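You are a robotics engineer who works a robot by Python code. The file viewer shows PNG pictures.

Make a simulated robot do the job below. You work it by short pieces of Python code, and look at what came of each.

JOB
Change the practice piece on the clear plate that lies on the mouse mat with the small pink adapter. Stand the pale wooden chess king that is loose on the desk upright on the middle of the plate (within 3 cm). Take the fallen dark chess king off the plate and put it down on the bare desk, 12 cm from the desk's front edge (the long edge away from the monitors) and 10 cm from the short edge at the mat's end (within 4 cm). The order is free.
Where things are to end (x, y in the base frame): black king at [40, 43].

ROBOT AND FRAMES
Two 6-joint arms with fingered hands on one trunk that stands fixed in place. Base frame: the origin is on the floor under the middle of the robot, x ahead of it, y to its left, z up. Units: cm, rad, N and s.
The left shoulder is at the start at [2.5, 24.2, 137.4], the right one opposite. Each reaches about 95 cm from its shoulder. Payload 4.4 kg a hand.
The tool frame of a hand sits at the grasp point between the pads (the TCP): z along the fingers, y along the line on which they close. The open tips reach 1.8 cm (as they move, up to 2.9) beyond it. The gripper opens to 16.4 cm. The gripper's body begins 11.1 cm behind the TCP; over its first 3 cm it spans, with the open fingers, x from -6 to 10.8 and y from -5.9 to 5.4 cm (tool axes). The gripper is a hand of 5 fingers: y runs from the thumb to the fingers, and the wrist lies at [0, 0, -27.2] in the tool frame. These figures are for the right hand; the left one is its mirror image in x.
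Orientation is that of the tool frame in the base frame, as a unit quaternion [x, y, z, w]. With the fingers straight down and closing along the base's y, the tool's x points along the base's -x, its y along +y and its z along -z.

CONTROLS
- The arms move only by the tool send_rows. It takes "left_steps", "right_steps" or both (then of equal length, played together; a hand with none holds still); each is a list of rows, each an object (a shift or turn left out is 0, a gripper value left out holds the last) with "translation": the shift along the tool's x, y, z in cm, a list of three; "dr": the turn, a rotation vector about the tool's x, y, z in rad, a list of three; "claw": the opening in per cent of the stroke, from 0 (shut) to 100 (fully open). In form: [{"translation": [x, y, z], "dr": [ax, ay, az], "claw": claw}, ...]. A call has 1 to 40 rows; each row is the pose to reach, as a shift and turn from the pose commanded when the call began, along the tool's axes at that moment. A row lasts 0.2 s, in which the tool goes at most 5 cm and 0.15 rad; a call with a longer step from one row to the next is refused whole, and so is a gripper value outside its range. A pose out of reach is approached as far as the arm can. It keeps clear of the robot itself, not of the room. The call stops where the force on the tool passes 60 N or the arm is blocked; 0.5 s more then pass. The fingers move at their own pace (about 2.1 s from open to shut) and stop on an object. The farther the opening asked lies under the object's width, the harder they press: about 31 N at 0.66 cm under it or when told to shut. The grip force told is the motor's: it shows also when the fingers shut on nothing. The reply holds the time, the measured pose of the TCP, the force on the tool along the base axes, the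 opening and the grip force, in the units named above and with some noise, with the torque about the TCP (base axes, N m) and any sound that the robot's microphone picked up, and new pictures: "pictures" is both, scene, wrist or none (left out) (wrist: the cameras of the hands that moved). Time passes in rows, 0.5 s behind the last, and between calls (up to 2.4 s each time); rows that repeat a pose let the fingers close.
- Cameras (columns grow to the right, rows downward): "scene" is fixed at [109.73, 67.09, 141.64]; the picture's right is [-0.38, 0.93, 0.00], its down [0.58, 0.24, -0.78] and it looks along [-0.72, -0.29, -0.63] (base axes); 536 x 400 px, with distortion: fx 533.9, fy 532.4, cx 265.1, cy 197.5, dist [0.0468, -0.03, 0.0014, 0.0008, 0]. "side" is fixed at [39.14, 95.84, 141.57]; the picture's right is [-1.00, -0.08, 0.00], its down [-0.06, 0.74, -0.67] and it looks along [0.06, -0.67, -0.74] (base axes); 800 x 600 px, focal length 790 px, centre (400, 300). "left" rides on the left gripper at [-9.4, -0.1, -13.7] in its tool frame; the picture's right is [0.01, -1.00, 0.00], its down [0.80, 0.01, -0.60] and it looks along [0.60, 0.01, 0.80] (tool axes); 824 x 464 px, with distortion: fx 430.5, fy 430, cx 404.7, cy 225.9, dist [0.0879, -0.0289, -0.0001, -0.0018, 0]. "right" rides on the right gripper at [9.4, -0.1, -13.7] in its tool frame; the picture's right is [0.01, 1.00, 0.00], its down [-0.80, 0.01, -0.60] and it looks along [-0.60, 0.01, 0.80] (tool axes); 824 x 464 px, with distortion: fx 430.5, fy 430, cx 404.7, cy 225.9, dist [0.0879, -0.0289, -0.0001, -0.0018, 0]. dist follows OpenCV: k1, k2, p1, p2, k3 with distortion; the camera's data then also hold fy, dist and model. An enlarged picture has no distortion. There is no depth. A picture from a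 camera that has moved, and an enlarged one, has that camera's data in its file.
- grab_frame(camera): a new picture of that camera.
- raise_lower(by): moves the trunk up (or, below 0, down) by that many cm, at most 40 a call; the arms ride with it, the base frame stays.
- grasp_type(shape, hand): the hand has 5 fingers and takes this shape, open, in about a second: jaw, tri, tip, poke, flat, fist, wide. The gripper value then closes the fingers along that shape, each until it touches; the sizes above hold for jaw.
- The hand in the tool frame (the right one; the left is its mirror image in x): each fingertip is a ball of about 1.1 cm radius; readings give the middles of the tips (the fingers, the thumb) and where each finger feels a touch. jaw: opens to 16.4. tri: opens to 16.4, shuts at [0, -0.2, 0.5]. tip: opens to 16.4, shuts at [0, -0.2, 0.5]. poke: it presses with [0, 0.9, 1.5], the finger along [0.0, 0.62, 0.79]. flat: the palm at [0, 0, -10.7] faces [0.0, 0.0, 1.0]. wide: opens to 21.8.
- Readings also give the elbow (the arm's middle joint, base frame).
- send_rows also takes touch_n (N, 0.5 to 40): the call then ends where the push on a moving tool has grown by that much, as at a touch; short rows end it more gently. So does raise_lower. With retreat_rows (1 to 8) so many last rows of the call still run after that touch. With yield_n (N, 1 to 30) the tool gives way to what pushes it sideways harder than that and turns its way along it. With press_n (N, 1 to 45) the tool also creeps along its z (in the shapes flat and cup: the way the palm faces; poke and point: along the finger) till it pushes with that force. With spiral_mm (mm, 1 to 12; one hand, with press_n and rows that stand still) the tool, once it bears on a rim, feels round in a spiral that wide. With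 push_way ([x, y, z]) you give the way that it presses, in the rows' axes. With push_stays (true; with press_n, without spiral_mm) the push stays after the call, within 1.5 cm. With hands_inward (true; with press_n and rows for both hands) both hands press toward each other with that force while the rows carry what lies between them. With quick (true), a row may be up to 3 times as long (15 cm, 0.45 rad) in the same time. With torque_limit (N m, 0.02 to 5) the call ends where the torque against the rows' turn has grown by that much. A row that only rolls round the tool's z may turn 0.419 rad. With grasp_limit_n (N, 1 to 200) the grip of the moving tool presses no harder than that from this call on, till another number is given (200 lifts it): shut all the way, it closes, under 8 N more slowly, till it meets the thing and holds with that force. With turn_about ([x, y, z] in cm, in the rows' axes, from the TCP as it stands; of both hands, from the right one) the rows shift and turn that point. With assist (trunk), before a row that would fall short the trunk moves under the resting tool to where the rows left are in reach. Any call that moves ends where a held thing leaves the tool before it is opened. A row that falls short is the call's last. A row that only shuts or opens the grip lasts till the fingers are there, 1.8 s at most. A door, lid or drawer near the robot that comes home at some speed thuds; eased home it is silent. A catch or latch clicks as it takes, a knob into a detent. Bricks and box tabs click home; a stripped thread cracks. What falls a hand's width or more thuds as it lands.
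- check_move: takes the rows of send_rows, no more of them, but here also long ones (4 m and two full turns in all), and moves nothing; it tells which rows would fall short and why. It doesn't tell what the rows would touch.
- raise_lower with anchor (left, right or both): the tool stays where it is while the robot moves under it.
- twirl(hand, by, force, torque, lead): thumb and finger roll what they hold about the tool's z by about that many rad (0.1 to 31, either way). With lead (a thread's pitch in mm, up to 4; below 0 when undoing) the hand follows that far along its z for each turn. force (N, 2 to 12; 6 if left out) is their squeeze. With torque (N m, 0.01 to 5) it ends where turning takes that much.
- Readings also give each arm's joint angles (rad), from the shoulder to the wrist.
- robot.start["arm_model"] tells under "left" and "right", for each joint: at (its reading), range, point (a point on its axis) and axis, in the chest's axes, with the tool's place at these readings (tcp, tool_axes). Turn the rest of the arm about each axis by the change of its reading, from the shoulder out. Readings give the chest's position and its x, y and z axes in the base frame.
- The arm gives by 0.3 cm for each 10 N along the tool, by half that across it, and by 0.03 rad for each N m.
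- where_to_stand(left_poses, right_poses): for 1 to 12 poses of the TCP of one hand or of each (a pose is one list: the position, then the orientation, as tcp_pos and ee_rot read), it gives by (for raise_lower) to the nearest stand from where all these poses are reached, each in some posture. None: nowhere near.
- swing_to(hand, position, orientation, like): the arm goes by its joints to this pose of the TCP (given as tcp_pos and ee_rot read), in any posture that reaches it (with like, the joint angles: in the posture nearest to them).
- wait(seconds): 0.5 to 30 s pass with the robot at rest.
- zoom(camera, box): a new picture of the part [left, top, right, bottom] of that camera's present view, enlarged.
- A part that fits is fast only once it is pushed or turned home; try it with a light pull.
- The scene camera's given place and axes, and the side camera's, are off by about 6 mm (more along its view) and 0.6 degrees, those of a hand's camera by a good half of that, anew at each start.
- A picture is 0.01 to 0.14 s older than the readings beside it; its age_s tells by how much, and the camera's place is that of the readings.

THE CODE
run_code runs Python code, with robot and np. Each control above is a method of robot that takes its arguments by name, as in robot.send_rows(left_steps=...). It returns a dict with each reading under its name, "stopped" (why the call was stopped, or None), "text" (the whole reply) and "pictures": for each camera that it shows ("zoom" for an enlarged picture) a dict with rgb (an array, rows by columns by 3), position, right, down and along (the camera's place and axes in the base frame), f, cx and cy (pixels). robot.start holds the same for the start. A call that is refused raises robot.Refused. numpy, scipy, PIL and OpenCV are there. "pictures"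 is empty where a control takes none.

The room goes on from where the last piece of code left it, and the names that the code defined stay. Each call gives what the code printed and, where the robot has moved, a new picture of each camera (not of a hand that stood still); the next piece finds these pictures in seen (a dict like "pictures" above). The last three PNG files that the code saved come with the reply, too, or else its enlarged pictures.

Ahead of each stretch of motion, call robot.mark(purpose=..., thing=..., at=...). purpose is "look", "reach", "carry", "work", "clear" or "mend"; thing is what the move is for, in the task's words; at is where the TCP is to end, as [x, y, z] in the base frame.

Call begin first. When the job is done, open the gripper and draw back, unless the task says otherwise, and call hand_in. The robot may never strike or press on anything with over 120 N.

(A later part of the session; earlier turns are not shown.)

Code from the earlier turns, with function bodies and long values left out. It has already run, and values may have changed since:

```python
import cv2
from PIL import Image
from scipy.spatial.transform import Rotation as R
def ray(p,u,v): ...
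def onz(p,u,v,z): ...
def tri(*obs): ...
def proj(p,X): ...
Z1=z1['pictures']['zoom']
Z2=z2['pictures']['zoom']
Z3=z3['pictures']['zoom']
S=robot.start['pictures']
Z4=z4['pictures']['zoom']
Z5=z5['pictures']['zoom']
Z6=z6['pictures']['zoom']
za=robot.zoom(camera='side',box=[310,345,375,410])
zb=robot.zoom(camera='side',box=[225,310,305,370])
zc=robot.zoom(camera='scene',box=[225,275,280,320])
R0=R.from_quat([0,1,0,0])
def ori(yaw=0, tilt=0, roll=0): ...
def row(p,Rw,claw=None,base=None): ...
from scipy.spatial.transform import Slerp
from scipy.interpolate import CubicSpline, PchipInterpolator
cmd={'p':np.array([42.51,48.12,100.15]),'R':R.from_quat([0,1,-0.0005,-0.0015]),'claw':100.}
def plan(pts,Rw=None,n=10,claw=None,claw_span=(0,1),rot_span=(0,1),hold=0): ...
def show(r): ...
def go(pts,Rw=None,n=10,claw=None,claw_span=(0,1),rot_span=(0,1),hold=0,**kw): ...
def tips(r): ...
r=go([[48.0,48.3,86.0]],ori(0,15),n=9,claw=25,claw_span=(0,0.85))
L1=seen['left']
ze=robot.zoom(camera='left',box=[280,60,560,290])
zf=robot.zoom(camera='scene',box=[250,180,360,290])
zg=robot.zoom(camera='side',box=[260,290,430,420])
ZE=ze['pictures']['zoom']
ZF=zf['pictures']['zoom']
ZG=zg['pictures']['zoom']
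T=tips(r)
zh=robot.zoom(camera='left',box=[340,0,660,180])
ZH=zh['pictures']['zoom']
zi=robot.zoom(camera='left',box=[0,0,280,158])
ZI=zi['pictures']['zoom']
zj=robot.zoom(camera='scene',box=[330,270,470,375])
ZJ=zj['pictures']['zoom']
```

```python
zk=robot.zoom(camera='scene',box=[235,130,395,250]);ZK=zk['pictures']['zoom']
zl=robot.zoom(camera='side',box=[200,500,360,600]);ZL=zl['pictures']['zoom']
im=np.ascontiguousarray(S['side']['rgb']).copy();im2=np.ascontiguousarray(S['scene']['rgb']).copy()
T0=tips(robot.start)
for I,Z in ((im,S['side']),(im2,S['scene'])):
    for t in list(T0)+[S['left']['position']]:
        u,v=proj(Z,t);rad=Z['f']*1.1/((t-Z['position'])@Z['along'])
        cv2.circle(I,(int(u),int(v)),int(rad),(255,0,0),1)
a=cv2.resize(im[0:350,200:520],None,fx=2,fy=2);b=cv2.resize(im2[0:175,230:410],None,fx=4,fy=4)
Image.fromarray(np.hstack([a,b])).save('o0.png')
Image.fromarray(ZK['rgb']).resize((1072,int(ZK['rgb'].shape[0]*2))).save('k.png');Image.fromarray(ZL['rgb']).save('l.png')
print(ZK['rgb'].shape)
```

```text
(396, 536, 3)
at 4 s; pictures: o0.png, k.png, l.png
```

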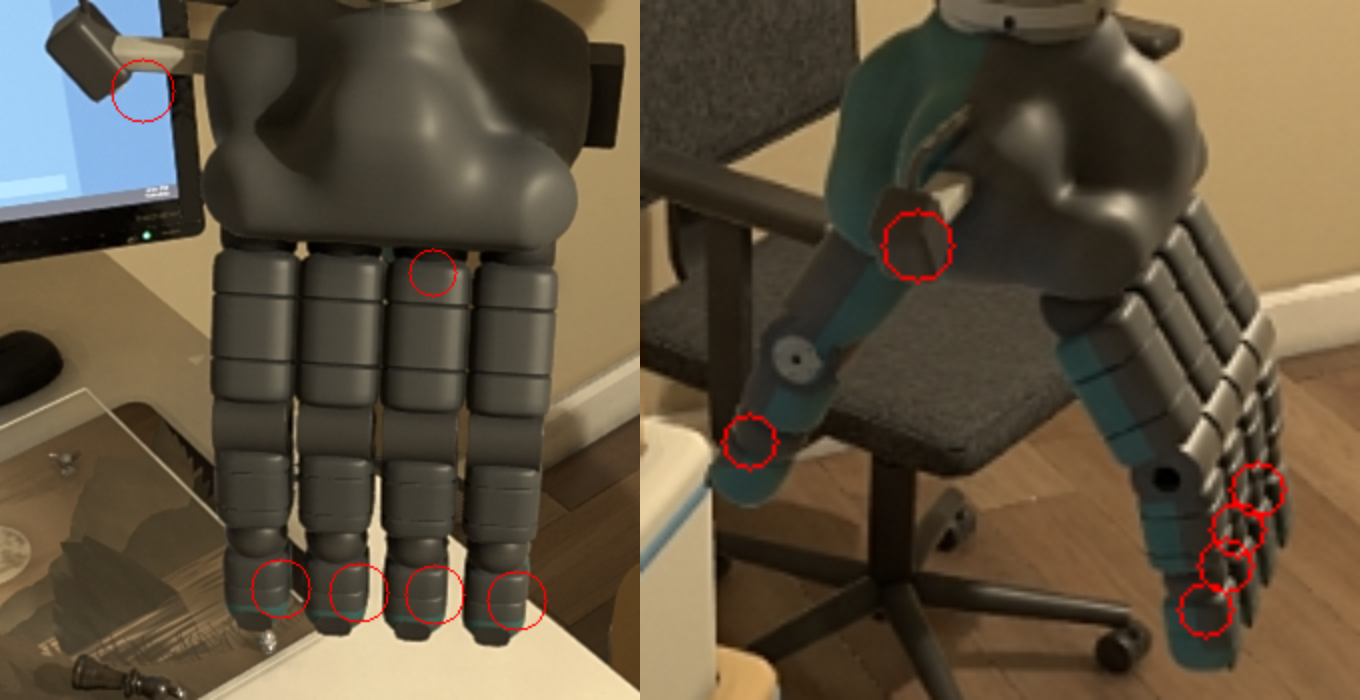

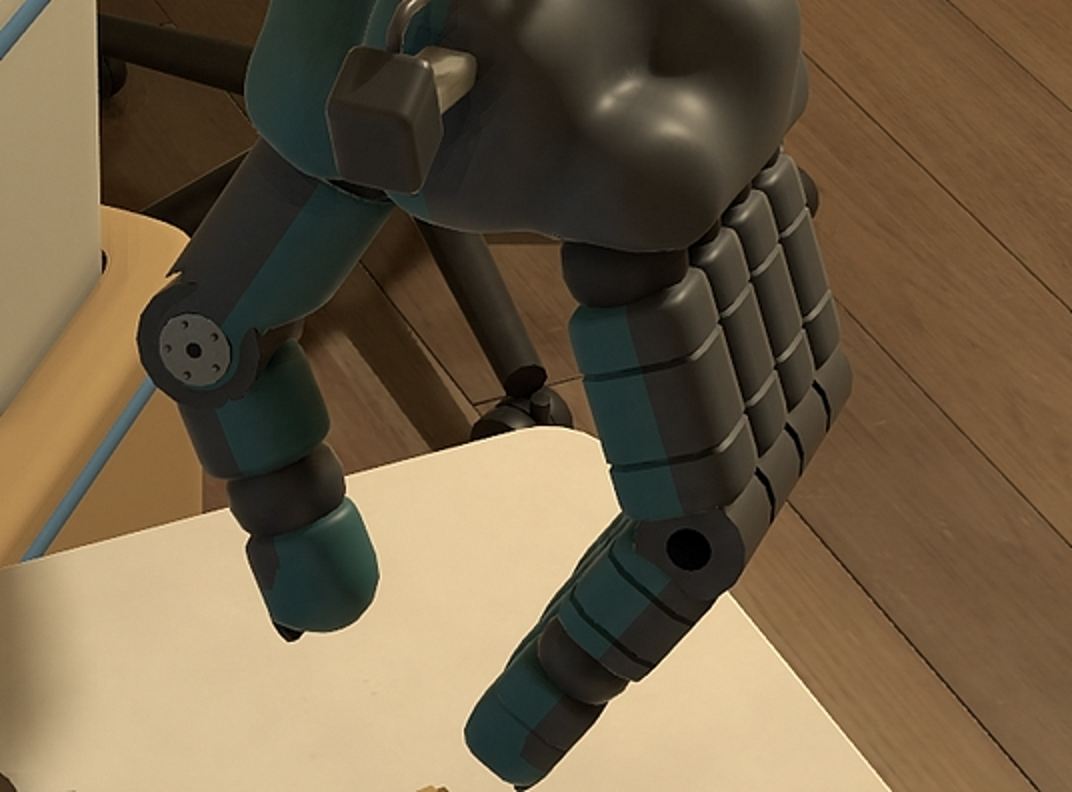

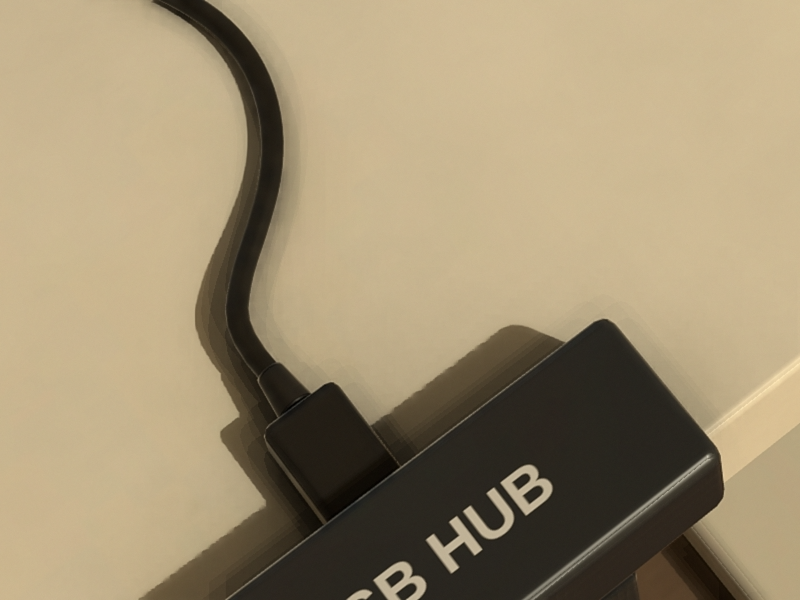

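```python
from scipy.optimize import least_squares
ZA=za['pictures']['zoom'];ZB=zb['pictures']['zoom'];ZC=zc['pictures']['zoom']
L1b=robot.grab_frame(camera='left');print(L1b['text'][:400]);L1b=L1b['pictures']['left']
def camof(Z):
    p=np.array(Z['position'])
    if np.linalg.norm(p-S['scene']['position'])<0.1:return 0
    if np.linalg.norm(p-S['side']['position'])<0.1:return 1
    return 2
def fix(Z,par):
    k=camof(Z);d=par[6*k:6*k+6]
    M=np.array([Z['right'],Z['down'],Z['along']]).T
    M2=M@R.from_rotvec(d[3:]).as_matrix()
    Y=dict(Z);Y['position']=np.array(Z['position'])+M@d[:3];Y['right'],Y['down'],Y['along']=M2.T
    return Y
pts={
'ptop':[(ZA,358,128),(Z2,371,67),(ZH,186,403)],
'bolt':[(Z1,571,86),(Z2,127,117),(ZH,593,262)],
'B':[(Z2,134,66),(ZH,622,404)],
'dtop':[(ZB,677,378),(ZC,339,78),(ZH,393,76)],
'H':[(ZL,455,548),(ZJ,367,161),(ZI,67,363)],
'Bl':[(ZL,401,585),(ZJ,383,177),(ZI,10,325)],
'cab':[(ZL,267,369),(ZJ,265,225),(ZI,221,142)],
'disc1':[(ZK,97,175),(L1b,689,277)],
'hole1':[(ZK,344,274),(ZI,190,409)],
'disc0':[(S['scene'],268.6,89.1),(S['left'],717,285)],
'A':[(Z3,486,48),(Z4,44,169)],'C':[(Z3,268,561),(Z4,499,359)],
's1':[(Z3,280,447),(Z4,404,340)],'s2':[(Z3,324,450),(Z4,415,313)],
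'mon':[(S['side'],301,114),(S['scene'],70,214)],
}
# subpixel desk edge points
def edge(Z,p0,p1,n=6,w=6):
    g=cv2.GaussianBlur(Z['rgb'].astype(np.float32).mean(2),(0,0),0.8);p0=np.array(p0,float);p1=np.array(p1,float)
    t=(p1-p0)/np.linalg.norm(p1-p0);nn=np.array([-t[1],t[0]]);out=[]
    from scipy.ndimage import map_coordinates
    for a in np.linspace(0.08,0.92,n):
        c=p0+a*(p1-p0);s=np.arange(-w,w,0.1);q=c[None]+s[:,None]*nn
        v=map_coordinates(g,[q[:,1],q[:,0]],order=1,mode='nearest');dv=np.abs(np.gradient(v));m=dv>0.6*dv.max()
        s0=(s[m]*dv[m]).sum()/dv[m].sum();out.append((Z,*(c+s0*nn)))
    return out
front=edge(S['left'],(410,192),(190,3))+edge(L1b,(430,410),(318,352),3)+edge(Z6,(190,62),(295,195),3)+edge(Z6,(395,320),(452,388),2)
short=edge(S['left'],(460,190),(685,5))+edge(L1b,(475,408),(560,345),3)+edge(L1b,(710,238),(820,158),3)+edge(Z6,(140,46),(30,76),3)+edge(Z4,(300,24),(20,99),3)+edge(Z5,(490,308),(255,113),3)
names=list(pts)
# finger-row centre in the side camera lies in the tool's x=0 plane
plane=[(S['side'],200+384/2,275/2,np.array([42.5,48.12,100.15]),R0,10.0),]
def res(x,verbose=False):
    par=x[:18];h=x[18];ln=x[19:23];P=x[23:].reshape(-1,3);out=[]
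    sig=np.array([.35,.35,.6,.006,.006,.006]*2+[.2,.2,.3,.0035,.0035,.0035]);out+=list(par/sig)
    for nme,X in zip(names,P):
        e=[]
        for Z,u,v in pts[nme]:
            o,d=ray(fix(Z,par),u,v);c=np.cross(X-o,d);out+=list(c/0.07);e.append(np.linalg.norm(c))
        if verbose:print(nme,X,np.array(e))
    for obs,(a,c) in ((front,ln[:2]),(short,ln[2:])):
        e=[]
        for Z,u,v in obs:
            X=onz(fix(Z,par),u,v,h-0.1);e.append((X[0]-40)*np.cos(a)+(X[1]-45)*np.sin(a)-c)
        out+=list(np.array(e)/0.15)
        if verbose:print('edge',np.array(e))
    out.append((ln[0]-ln[2]-np.pi/2)/0.003)
    D=dict(zip(names,P))
    out.append((D['A'][2]-D['C'][2])/0.08);out.append((D['A'][2]-D['B'][2])/0.08)
    base=np.r_[D['ptop'][:2],h]
    for Z,u,v in ((ZA,393,463),(Z2,365,178),(ZH,183,345)):
        o,d=ray(fix(Z,par),u,v);c=np.cross(base-o,d);out+=list(c/0.08)
        if verbose:print('base',np.linalg.norm(c))
    out+=list(extra(par,D,verbose))
    return np.array(out)
def extra(par,D,verbose):
    e=[]
    # gap between middle fingers at start, side cam: tool x=0 -> base x=42.5
    for (u,v,y) in ((200+381/2,330/2,55.5),(200+377/2,590/2,58.5)):
        o,d=ray(fix(S['side'],par),u,v);X=o+d*(y-o[1])/d[1];e.append((X[0]-42.5)/0.12)
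    if verbose:print('gap',np.array(e)*.12)
    return e
x0=np.r_[np.zeros(18),73.4,3*np.pi/4,10,np.pi/4,-10,np.concatenate([tri(*pts[n])[0] for n in names])]
sol=least_squares(res,x0);res(sol.x,True);par=sol.x[:18]
cov=np.linalg.inv(sol.jac.T@sol.jac);sd=np.sqrt(np.diag(cov))
np.set_printoptions(precision=3,suppress=True)
print(par.reshape(3,6),'h',sol.x[18],sd[18],sol.x[19:23],'ptop sd',sd[23:26],sol.cost)
```

```text
taken
ptop [48.68 48.23 80.62] [0.01 0.03 0.07]
bolt [50.65 39.26 76.35] [0.07 0.03 0.08]
B [47.45 38.09 75.79] [0.03 0.02]
dtop [54.35 43.95 76.53] [0.04 0.05 0.08]
H [49.83 69.52 76.46] [0.02 0.01 0.02]
Bl [50.57 70.25 76.62] [0.04 0.02 0.02]
cab [53.79 66.24 75.38] [0.09 0.08 0.1 ]
disc1 [48.5  41.88 92.27] [0.01 0.01]
hole1 [51.96 54.63 93.14] [0. 0.]
disc0 [ 44.29  40.97 105.8 ] [0.05 0.05]
A [65.32 19.15 75.8 ] [0.16 0.13]
C [67.43 57.15 75.74] [0.05 0.04]
s1 [68.74 50.84 76.04] [0.02 0.02]
s2 [66.49 50.75 75.99] [0.01 0.01]
mon [58.31 11.79 83.68] [0.18 0.18]
edge [-0.17 -0.15 -0.12 -0.11 -0.09 -0.07 -0.41  0.26  1.51 -0.18 -0.16 -0.14
 -0.09 -0.07]
edge [-0.04 -0.03 -0.02 -0.03 -0.03 -0.02  0.07  0.07  0.07  0.09  0.08  0.09
 -0.08 -0.05 -0.05  0.03  0.04  0.08 -0.07 -0.09 -0.11]
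base 0.08555941174106062
base 0.07539054714277157
base 0.08128546953805926
gap [0.09 0.01]
[[-0.211 -0.417  1.366  0.009  0.004 -0.008]
 [ 0.668 -0.094  0.583  0.003 -0.001 -0.002]
 [-0.199 -0.035  0.453  0.004 -0.001 -0.002]] h 74.72620373609958 0.32901746621299094 [  2.358  10.907   0.79  -10.271] ptop sd [0.129 0.195 0.293] 92.24976311810126
at 4 s; pictures: none, as the robot has not moved
```

```python
front=edge(S['left'],(410,192),(190,3))+edge(L1b,(430,410),(332,340),3,w=8)+edge(Z6,(190,62),(295,195),3)+edge(Z6,(395,320),(452,388),2)
sol=least_squares(res,sol.x);res(sol.x,True);par=sol.x[:18]
cov=np.linalg.inv(sol.jac.T@sol.jac);sd=np.sqrt(np.diag(cov))
print(par.reshape(3,6),'h',sol.x[18],sd[18],sol.x[19:23],'ptop sd',sd[23:26],sol.cost)
rr=robot.start
T=cmd['p']+cmd['R'].apply(np.array(r['left_fingertips']))
for nm,Z in (('e',ZE),('f',ZF),('g',ZG)):
    Z=fix(Z,par)
    im=np.ascontiguousarray(Z['rgb']).copy()
    for t in T:
        u,v=proj(Z,t);rad=Z['f']*1.1/((t-Z['position'])@Z['along'])
        cv2.circle(im,(int(u),int(v)),int(rad),(255,0,0),1)
    pt=sol.x[23:26]
    for X in (pt,np.r_[pt[:2],sol.x[18]]):
        u,v=proj(Z,X);cv2.drawMarker(im,(int(u),int(v)),(0,255,0),cv2.MARKER_CROSS,10,1)
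    Image.fromarray(im).save(f'o_{nm}.png')
```

```text
ptop [48.617 48.089 80.438] [0.027 0.023 0.031]
bolt [50.585 39.001 76.113] [0.062 0.027 0.069]
B [47.31  37.797 75.516] [0.041 0.031]
dtop [54.347 43.75  76.31 ] [0.038 0.044 0.075]
H [49.873 69.616 76.305] [0.019 0.052 0.041]
Bl [50.625 70.352 76.46 ] [0.038 0.055 0.028]
cab [53.855 66.3   75.203] [0.074 0.049 0.073]
disc1 [48.428 41.686 92.239] [0.042 0.042]
hole1 [52.034 54.622 93.185] [0.015 0.015]
disc0 [ 44.386  40.912 106.01 ] [0.053 0.053]
A [65.363 18.616 75.54 ] [0.158 0.126]
C [67.583 57.082 75.501] [0.03 0.03]
s1 [68.892 50.705 75.829] [0.031 0.031]
s2 [66.622 50.624 75.776] [0. 0.]
mon [58.267 11.193 83.528] [0.188 0.188]
edge [ 0.032  0.026  0.02   0.003 -0.001 -0.009  0.023  0.018  0.01  -0.038
 -0.033 -0.034 -0.014 -0.002]
edge [ 0.029  0.028  0.022  0.008 -0.001 -0.004  0.012  0.006  0.    -0.012
 -0.03  -0.032 -0.024 -0.002 -0.016  0.041  0.034  0.046 -0.004 -0.033
 -0.069]
base 0.04478634196828164
base 0.06176489109195742
base 0.040117499460441755
gap [ 0.073 -0.01 ]
[[-0.174 -0.466  0.671  0.008  0.002 -0.006]
 [ 0.482 -0.094 -0.046  0.004  0.002 -0.002]
 [-0.127 -0.059  0.265  0.001 -0.001  0.003]] h 74.4100689496983 0.33026559205254763 [  2.359  10.857   0.789 -10.734] ptop sd [0.129 0.195 0.294] 24.276610281652708
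at 4 s; pictures: o_e.png, o_f.png, o_g.png
```

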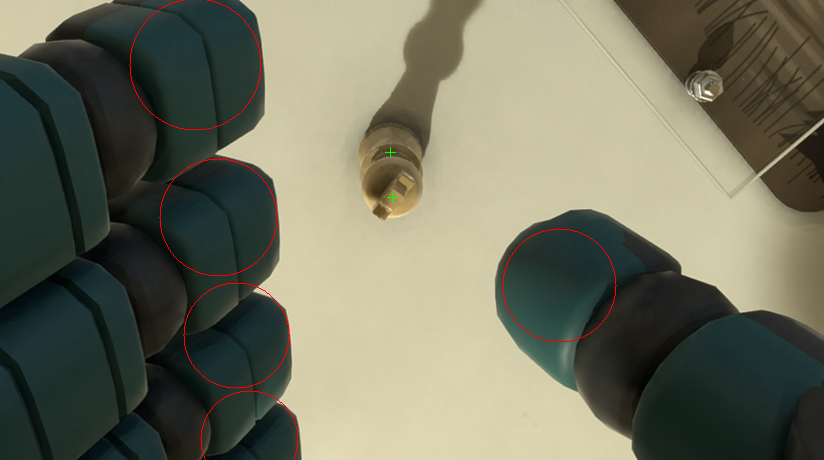

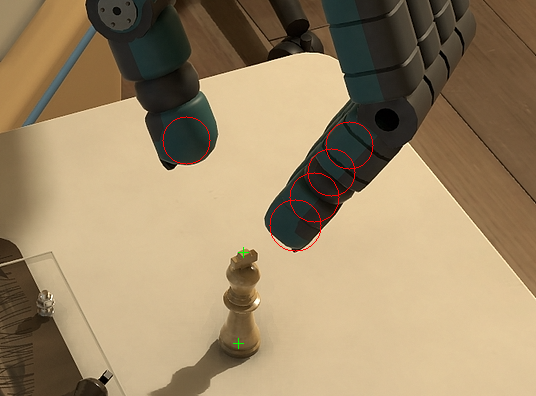

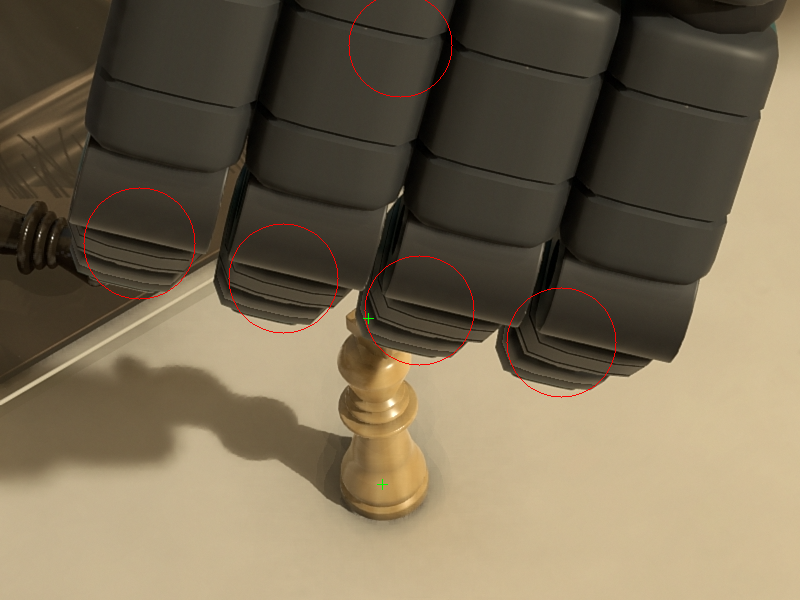

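```python
np.set_printoptions(precision=2,suppress=True)
G=np.array([0,0.05,0.48])
for yaw,tilt,roll in ((-15,9,-6),(-15,11,-6),(-15,12,-6),(-15,13,-6),(-20,12,-7)):
    Rw=ori(yaw,tilt,roll);p=np.array([66.6,37.85,78.5])-Rw.apply(G)
    print(yaw,tilt,roll,robot.check_move(left_steps=[row(p,Rw)])['text'][:150])
Rw=ori(-8,0,-6);print(robot.check_move(left_steps=[row([57.8,43.2,77.3],Rw)])['text'][:150])
```

```text
-15 9 -6 every row is in reach
left fingertips at the last pose, as now bent (base frame): [[71.4, 39.6, 79.6], [68.6, 40.3, 79.1], [65.9, 41.0, 78.7], [63.2, 
-15 11 -6 every row is in reach
left fingertips at the last pose, as now bent (base frame): [[71.3, 39.6, 79.7], [68.6, 40.3, 79.2], [65.9, 41.1, 78.6], [63.2, 
-15 12 -6 every row is in reach
left fingertips at the last pose, as now bent (base frame): [[71.3, 39.6, 79.8], [68.6, 40.3, 79.2], [65.9, 41.0, 78.6], [63.2, 
-15 13 -6 every row is in reach
left fingertips at the last pose, as now bent (base frame): [[71.3, 39.6, 79.9], [68.6, 40.3, 79.2], [65.9, 41.0, 78.6], [63.2, 
-20 12 -7 every row is in reach
left fingertips at the last pose, as now bent (base frame): [[71.4, 39.2, 79.8], [68.8, 40.1, 79.2], [66.2, 41.1, 78.7], [63.5, 
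every row is in reach
left fingertips at the last pose, as now bent (base frame): [[62.4, 45.6, 77.2], [59.5, 46.0, 77.2], [56.7, 46.4, 77.2], [53.9,
at 4 s; pictures: scene, side
```

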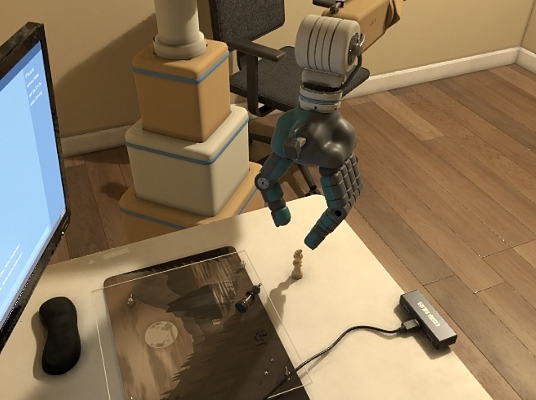

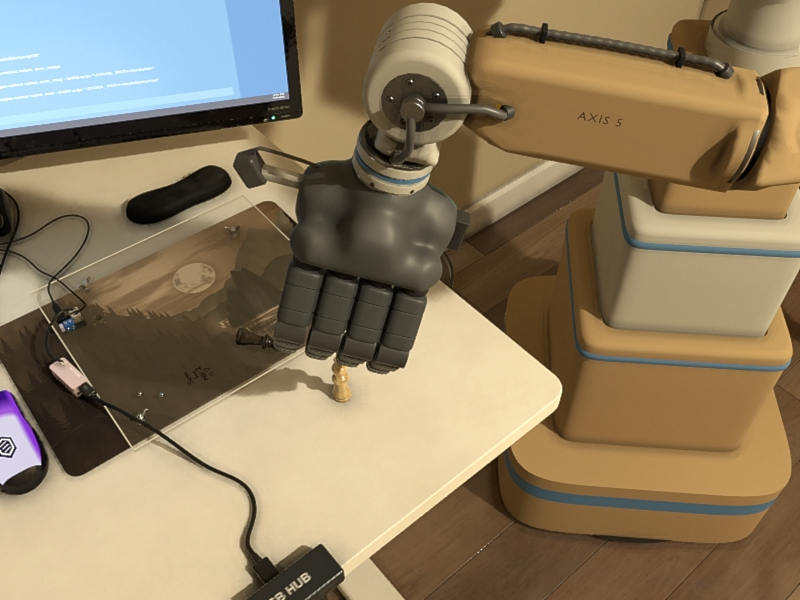

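```python
RP=ori(-15,10,-6);KP=np.array([48.62,48.09,77.4]);pg=KP-RP.apply(G);print(pg)
robot.mark(purpose='reach',thing='pale wooden chess king',at=[float(x) for x in pg])
r=go([pg+[0,0,4.0],pg],RP,n=9,rot_span=(0,0.75))
print(tips(r))
def look(cam,box,name,marks=(),balls=True,scale=1):
    Z=fix(robot.zoom(camera=cam,box=box)['pictures']['zoom'],par)
    im=np.ascontiguousarray(Z['rgb']).copy()
    if balls:
        for t in cmd['p']+cmd['R'].apply(np.array(r['left_fingertips'])):
            u,v=proj(Z,t);rad=Z['f']*1.1/((t-Z['position'])@Z['along'])
            cv2.circle(im,(int(u),int(v)),int(rad),(255,0,0),1)
    for X in marks:
        u,v=proj(Z,X);cv2.drawMarker(im,(int(u),int(v)),(0,255,0),cv2.MARKER_CROSS,10,1)
    Image.fromarray(im).save(name+'.png');return Z
mk=[KP,KP+[0,0,3.04],KP-[0,0,3.0]]
Q1=look('left',[280,110,540,310],'q1',mk);Q2=look('scene',[255,215,345,300],'q2',mk)
```

```text
[48.51 48.01 77.86]
t: 6.1
left_tcp_pos: [48.35, 47.93, 77.83]
left_ee_rot: [0.126, 0.987, 0.038, 0.092]
left_force: [0.4, -1.0, 0.3]
left_ft_torque: [0.0, -0.03, -0.01]
left_grip_width: 4.02
left_gripper_force: 0.0
left_shape: tip
left_fingertips: [[-4.3, 3.03, 0.67], [-1.43, 3.02, 0.76], [1.4, 3.06, 0.65], [4.25, 3.12, 0.63], [-0.01, -3.35, 0.3]]
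left_joint angles: [0.136, 0.565, 0.0, 1.401, 0.518, -1.353, 1.272]
left_elbow: [9.73, 42.73, 108.02]
left joints allow a turn about the tool's z of: [4.189, -1.745]
[[53.3  49.79 78.21]
 [50.59 50.52 77.63]
 [47.88 51.28 77.25]
 [45.18 52.06 76.79]
 [47.61 44.71 77.21]]
at 6 s; pictures: scene, left, side, q1.png, q2.png
```

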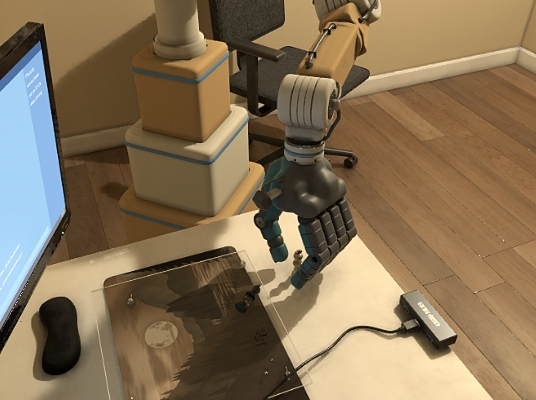

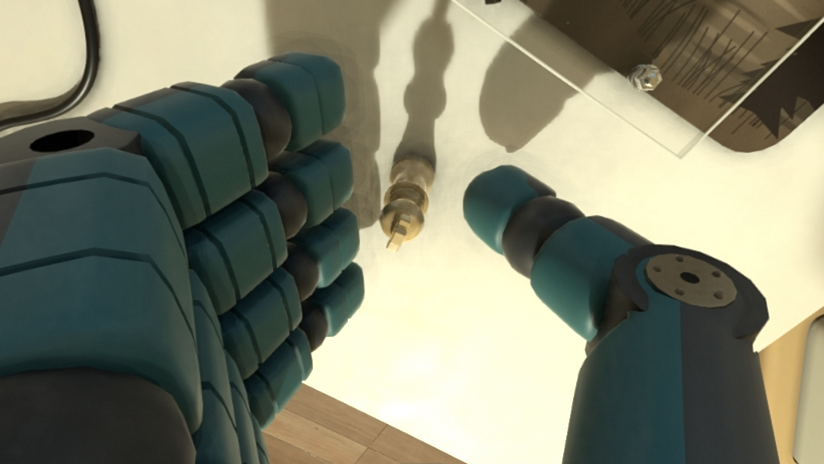

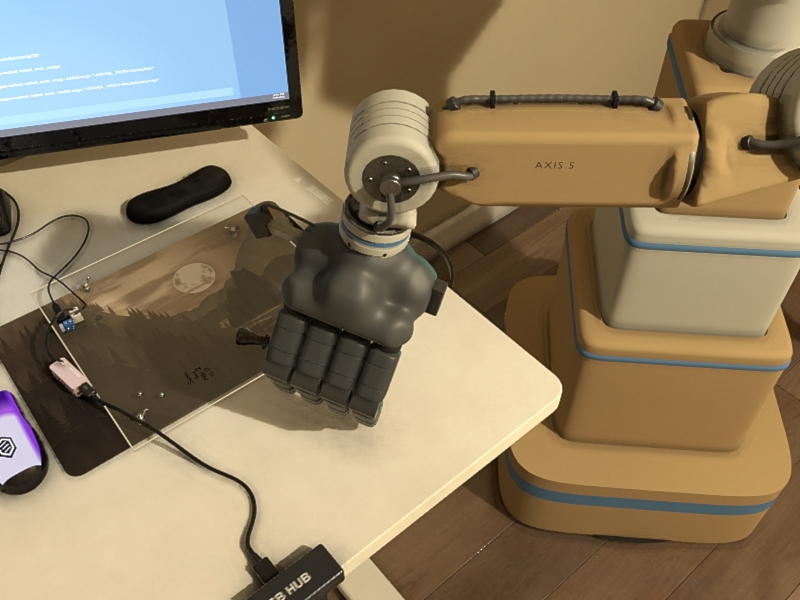

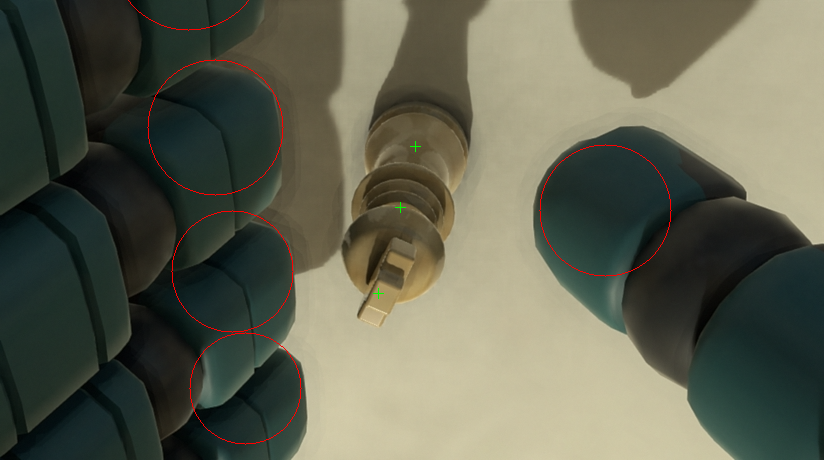

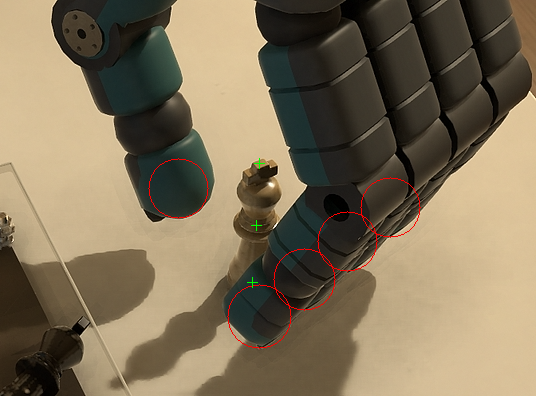

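```python
Q1raw=robot.zoom(camera='left',box=[280,110,540,310])['pictures']['zoom']
Q3=robot.zoom(camera='left',box=[540,20,780,180])['pictures']['zoom']
L2=seen['left']
def toolpose(Z):
    # tool pose from the hand camera's reported pose
    M0=np.array([S['left']['right'],S['left']['down'],S['left']['along']]).T
    M=np.array([Z['right'],Z['down'],Z['along']]).T
    Rs=R.from_quat(robot.start['left_ee_rot'])
    Rt=R.from_matrix(M@M0.T)*Rs
    return np.array(Z['position'])-Rt.apply([-9.4,-0.1,-13.7]),Rt
print(toolpose(Q1raw)[0],toolpose(Q3)[0],toolpose(L2)[0],cmd['p'])
pts['ptop'].append((Q1raw,384,290));pts['B'].append((L2,682,157));pts['bolt'].append((L2,651,80))
pts['disc1b']=[(L2,689.5,277),(robot.zoom(camera='scene',box=[255,215,345,300])['pictures']['zoom'],84,35)]
short+=edge(L2,(765,348),(820,310),3)
front+=edge(L2,(310,385),(460,460),4)
names=list(pts)
x0=np.r_[sol.x,tri(*pts['disc1b'])[0]]
sol2=least_squares(res,x0);res(sol2.x,True)
cov=np.linalg.inv(sol2.jac.T@sol2.jac);sd=np.sqrt(np.diag(cov))
print(sol2.x[:18].reshape(3,6).round(4).tolist(),'h',sol2.x[18],sd[18],sol2.cost)
```

```text
[48.4  48.01 77.83] [48.4  48.01 77.83] [48.4  48.01 77.83] [48.51 48.01 77.86]
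ptop [48.6  48.01 80.39] [0.03 0.02 0.01 0.04]
bolt [50.57 38.93 76.08] [0.06 0.03 0.08 0.  ]
B [47.29 37.72 75.48] [0.04 0.03 0.02]
dtop [54.33 43.68 76.28] [0.04 0.04 0.07]
H [49.85 69.53 76.26] [0.02 0.05 0.04]
Bl [50.6  70.26 76.42] [0.04 0.05 0.02]
cab [53.82 66.21 75.17] [0.08 0.05 0.08]
disc1 [48.36 41.6  92.15] [0.03 0.03]
hole1 [52.   54.55 93.15] [0.03 0.03]
disc0 [ 44.27  40.8  105.91] [0.06 0.06]
A [65.35 18.55 75.5 ] [0.16 0.12]
C [67.55 57.01 75.46] [0.03 0.03]
s1 [68.86 50.63 75.79] [0.03 0.03]
s2 [66.59 50.55 75.73] [0. 0.]
mon [58.26 11.13 83.49] [0.19 0.19]
disc1b [47.53 40.82 83.16] [0.05 0.05]
edge [ 0.02  0.02  0.01 -0.   -0.   -0.01 -0.   -0.01 -0.02 -0.06 -0.05 -0.05
 -0.02 -0.01  0.06  0.03  0.05  0.04]
edge [ 0.01  0.01  0.01 -0.01 -0.02 -0.02  0.03  0.03  0.02 -0.01 -0.03 -0.03
 -0.03 -0.01 -0.02  0.04  0.04  0.05 -0.01 -0.04 -0.08  0.08  0.07 -0.1 ]
base 0.0528698544110091
base 0.05564450960764825
base 0.031556480774961385
gap [ 0.07 -0.02]
[[-0.1914, -0.4535, 0.759, 0.0086, 0.0011, -0.0057], [0.4825, -0.0829, 0.0841, 0.0044, 0.0026, -0.0021], [-0.0978, -0.0368, 0.3331, 0.0019, 0.0007, 0.0027]] h 74.39790808208842 0.22911308807350217 26.202223993203496
at 6 s; pictures: 056_zoom.png, 057_zoom.png, 058_zoom.png
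```

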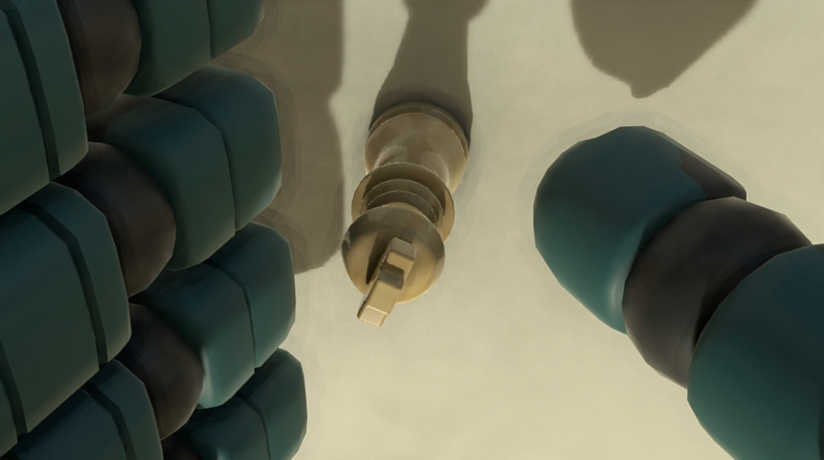

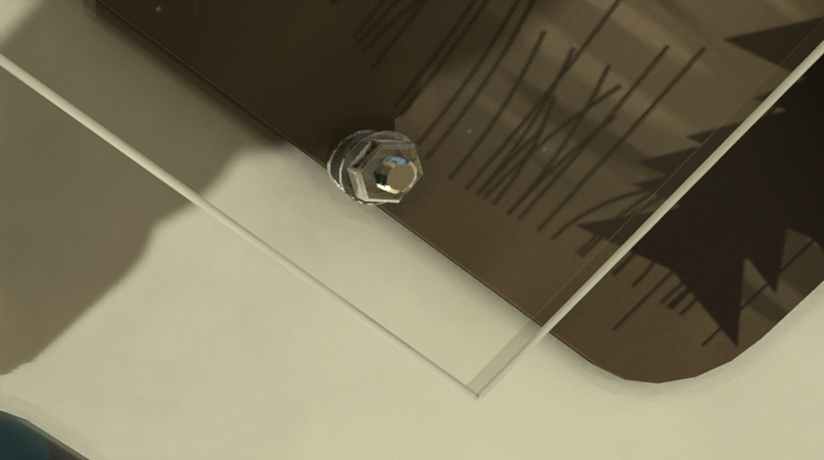

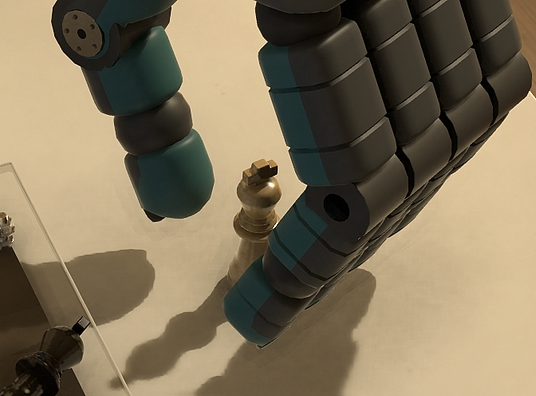

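```python
sol=sol2;par=sol.x[:18]
r=robot.send_rows(left_steps=[{'claw':0}],grasp_limit_n=6);cmd['claw']=0;show(r)
KP=np.array([48.6,48.01,77.4]);mk=[KP,KP+[0,0,3.0],KP-[0,0,3.0]]
Q1=look('left',[280,110,540,310],'q1',mk);Q2=look('scene',[255,215,345,300],'q2',mk)
```

```text
t: 8.0
left_tcp_pos: [48.4, 47.96, 77.84]
left_ee_rot: [0.126, 0.987, 0.038, 0.092]
left_force: [0.0, 0.2, 1.4]
left_mean force: [0.22, 0.05, 0.07]
left_ft_torque: [-0.01, -0.01, -0.01]
left_grip_width: 0.6
left_gripper_force: 5.8
left_shape: tip
left_fingertips: [[-4.31, 1.13, 0.68], [-1.41, 1.17, 0.66], [1.4, 1.17, 0.66], [4.2, 1.17, 0.7], [0.01, -2.01, 0.33]]
left_touch: [-, [-0.66, 0.54, 0.85], [0.72, 0.72, 0.91], -, [-0.07, -0.84, 0.91]]
left_joint angles: [0.136, 0.565, 0.0, 1.403, 0.518, -1.354, 1.274]
left_elbow: [9.73, 42.73, 108.02]
left joints allow a turn about the tool's z of: [4.189, -1.745]
at 8 s; pictures: scene, left, side, q1.png, q2.png
```

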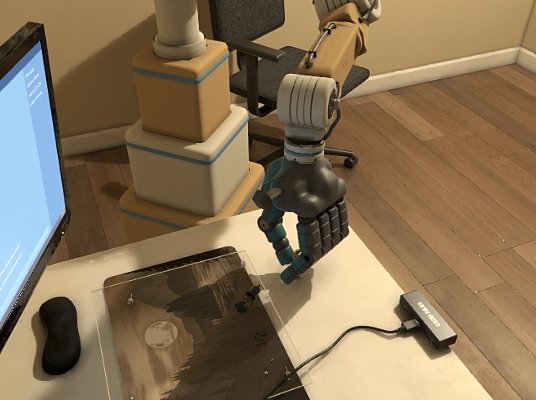

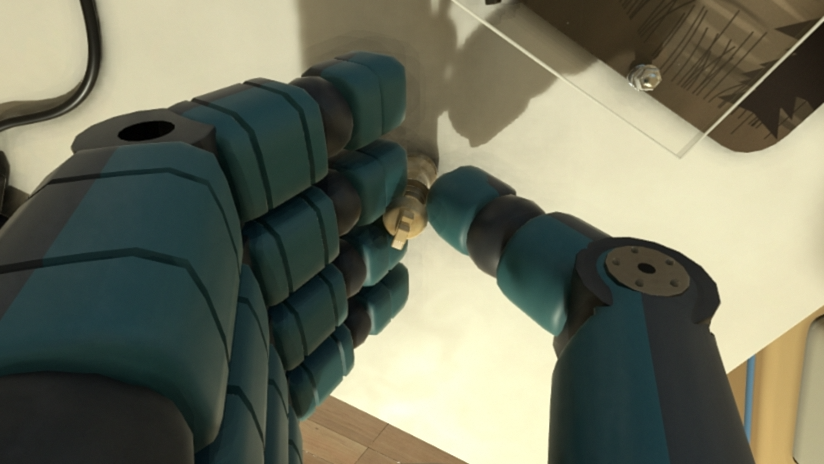

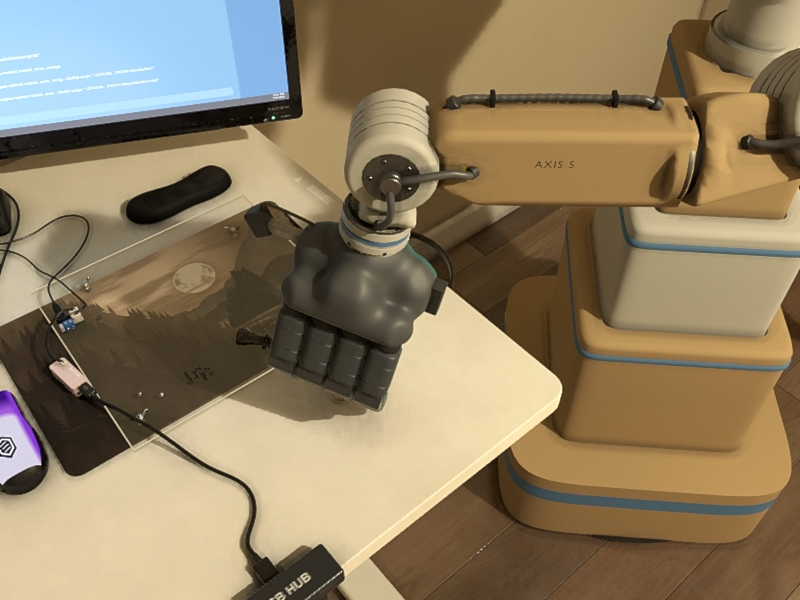

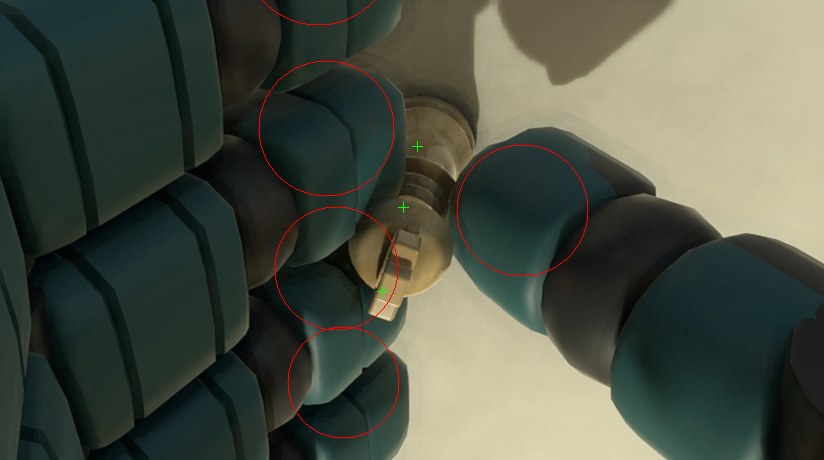

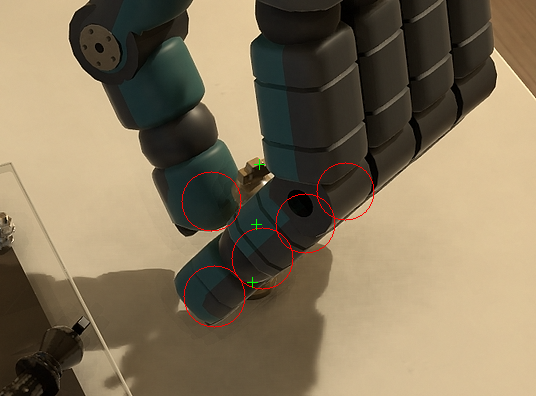

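```python
pp=np.array([66.4,37.8,79.05])
robot.mark(purpose='carry',thing='pale wooden chess king',at=[float(x) for x in pp])
r=go([[48.9,47.8,80.8],[51.5,46.3,83.4],[57.5,42.9,84.4],[63.6,39.4,83.4],[66.1,38.0,81.6],pp+[0,0,1.0]],RP,n=16)
Q1=look('left',[280,110,540,310],'q1',[[66.45,37.78,75.56]],balls=False)
Q2=look('scene',[130,265,270,370],'q2',[[66.45,37.78,75.56]],balls=False)
Q3=look('side',[100,220,300,370],'q3',[[66.45,37.78,75.56]],balls=False)
```

```text
t: 11.8
left_tcp_pos: [66.31, 37.71, 80.19]
left_ee_rot: [0.126, 0.987, 0.038, 0.092]
left_force: [0.3, 0.7, -0.4]
left_ft_torque: [0.0, 0.01, 0.0]
left_grip_width: 0.14
left_gripper_force: 3.9
left_shape: tip
left_fingertips: [[-4.33, 0.89, 0.6], [-1.43, 0.91, 0.58], [1.47, 0.91, 0.61], [4.27, 0.9, 0.61], [0.0, -1.5, 0.28]]
left_touch: [-, [-0.67, 0.7, 0.42], [0.61, 0.73, 0.44], -, [0.01, -0.32, 0.14]]
left_joint angles: [0.689, 0.342, 0.0, 0.761, 0.291, -1.258, 1.262]
left_elbow: [28.01, 33.12, 114.05]
left joints allow a turn about the tool's z of: [4.189, -1.745]
at 12 s; pictures: scene, left, side, q1.png, q2.png, q3.png
```

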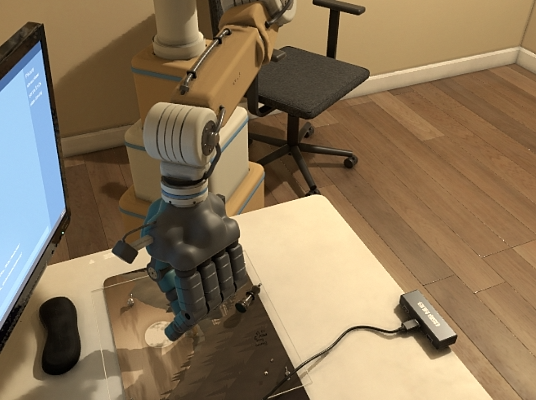

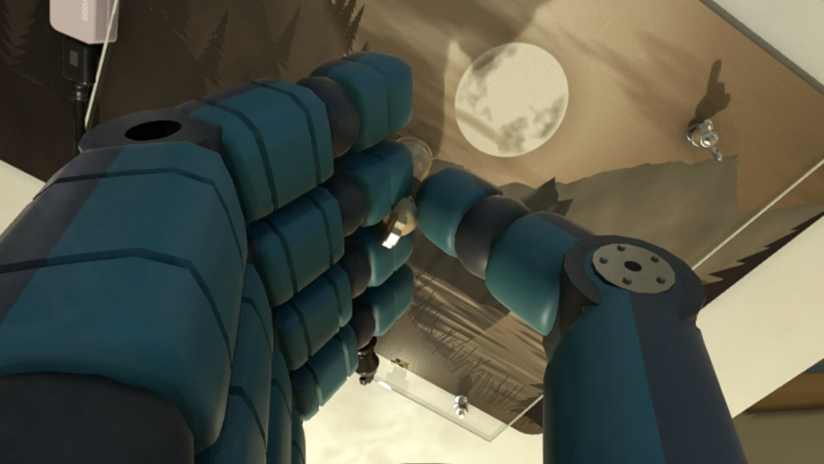

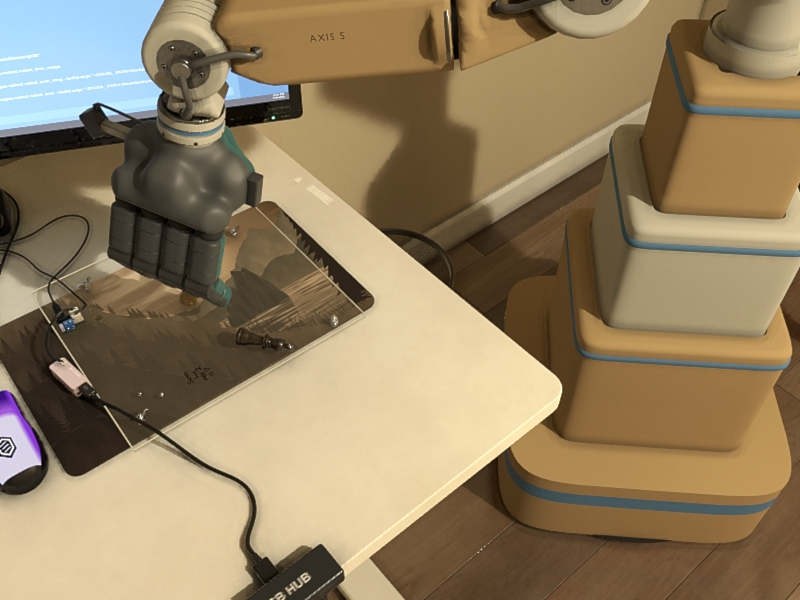

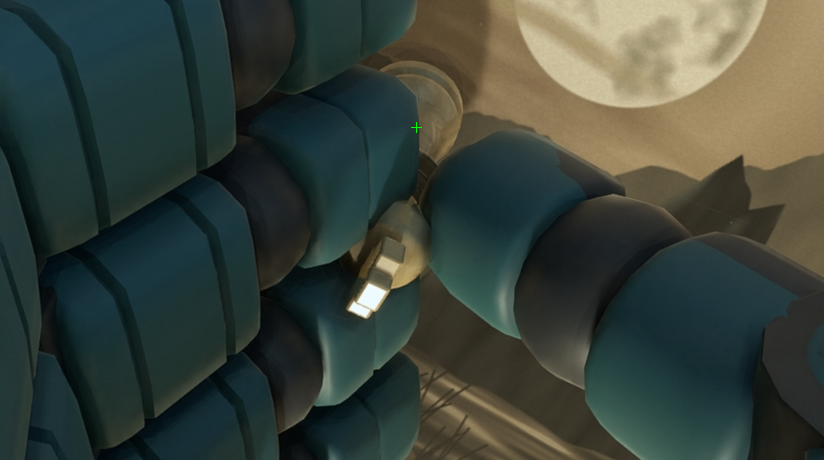

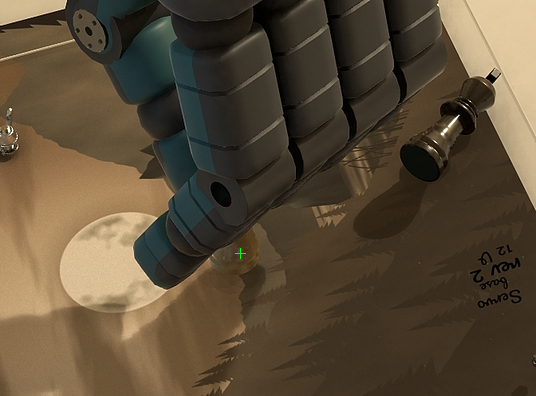

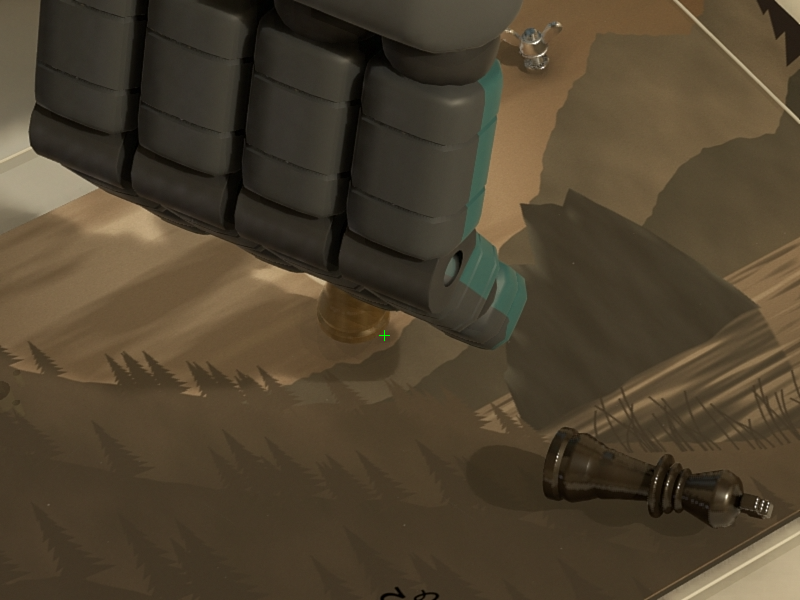

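```python
W1=look('left',[350,120,470,270],'w1',balls=False)
W2=look('scene',[170,315,215,350],'w2',balls=False)
W3=look('side',[165,275,215,315],'w3',balls=False)
for n in ('w1','w2','w3'):
    a=np.array(Image.open(n+'.png')).astype(float)/255
    a=(np.clip(a/np.percentile(a,99),0,1)**0.7*255).astype(np.uint8);Image.fromarray(a).save(n+'.png')
b=tri((Q1,412,110),(Q3,353,315),(Q2,233,251));print(b)
o,d=ray(Q1,370,298);ts=np.linspace(8,16,801);X=o+ts[:,None]*d;i=np.argmin(abs(np.linalg.norm(X-b[0],axis=1)-6.05));print(X[i],(X[i]-b[0])/6.05)
```

```text
(array([67.09, 37.75, 76.38]), [0.11, 0.1, 0.09])
[66.21 37.97 82.36] [-0.15  0.03  0.99]
at 12 s; pictures: w1.png, w2.png, w3.png
```

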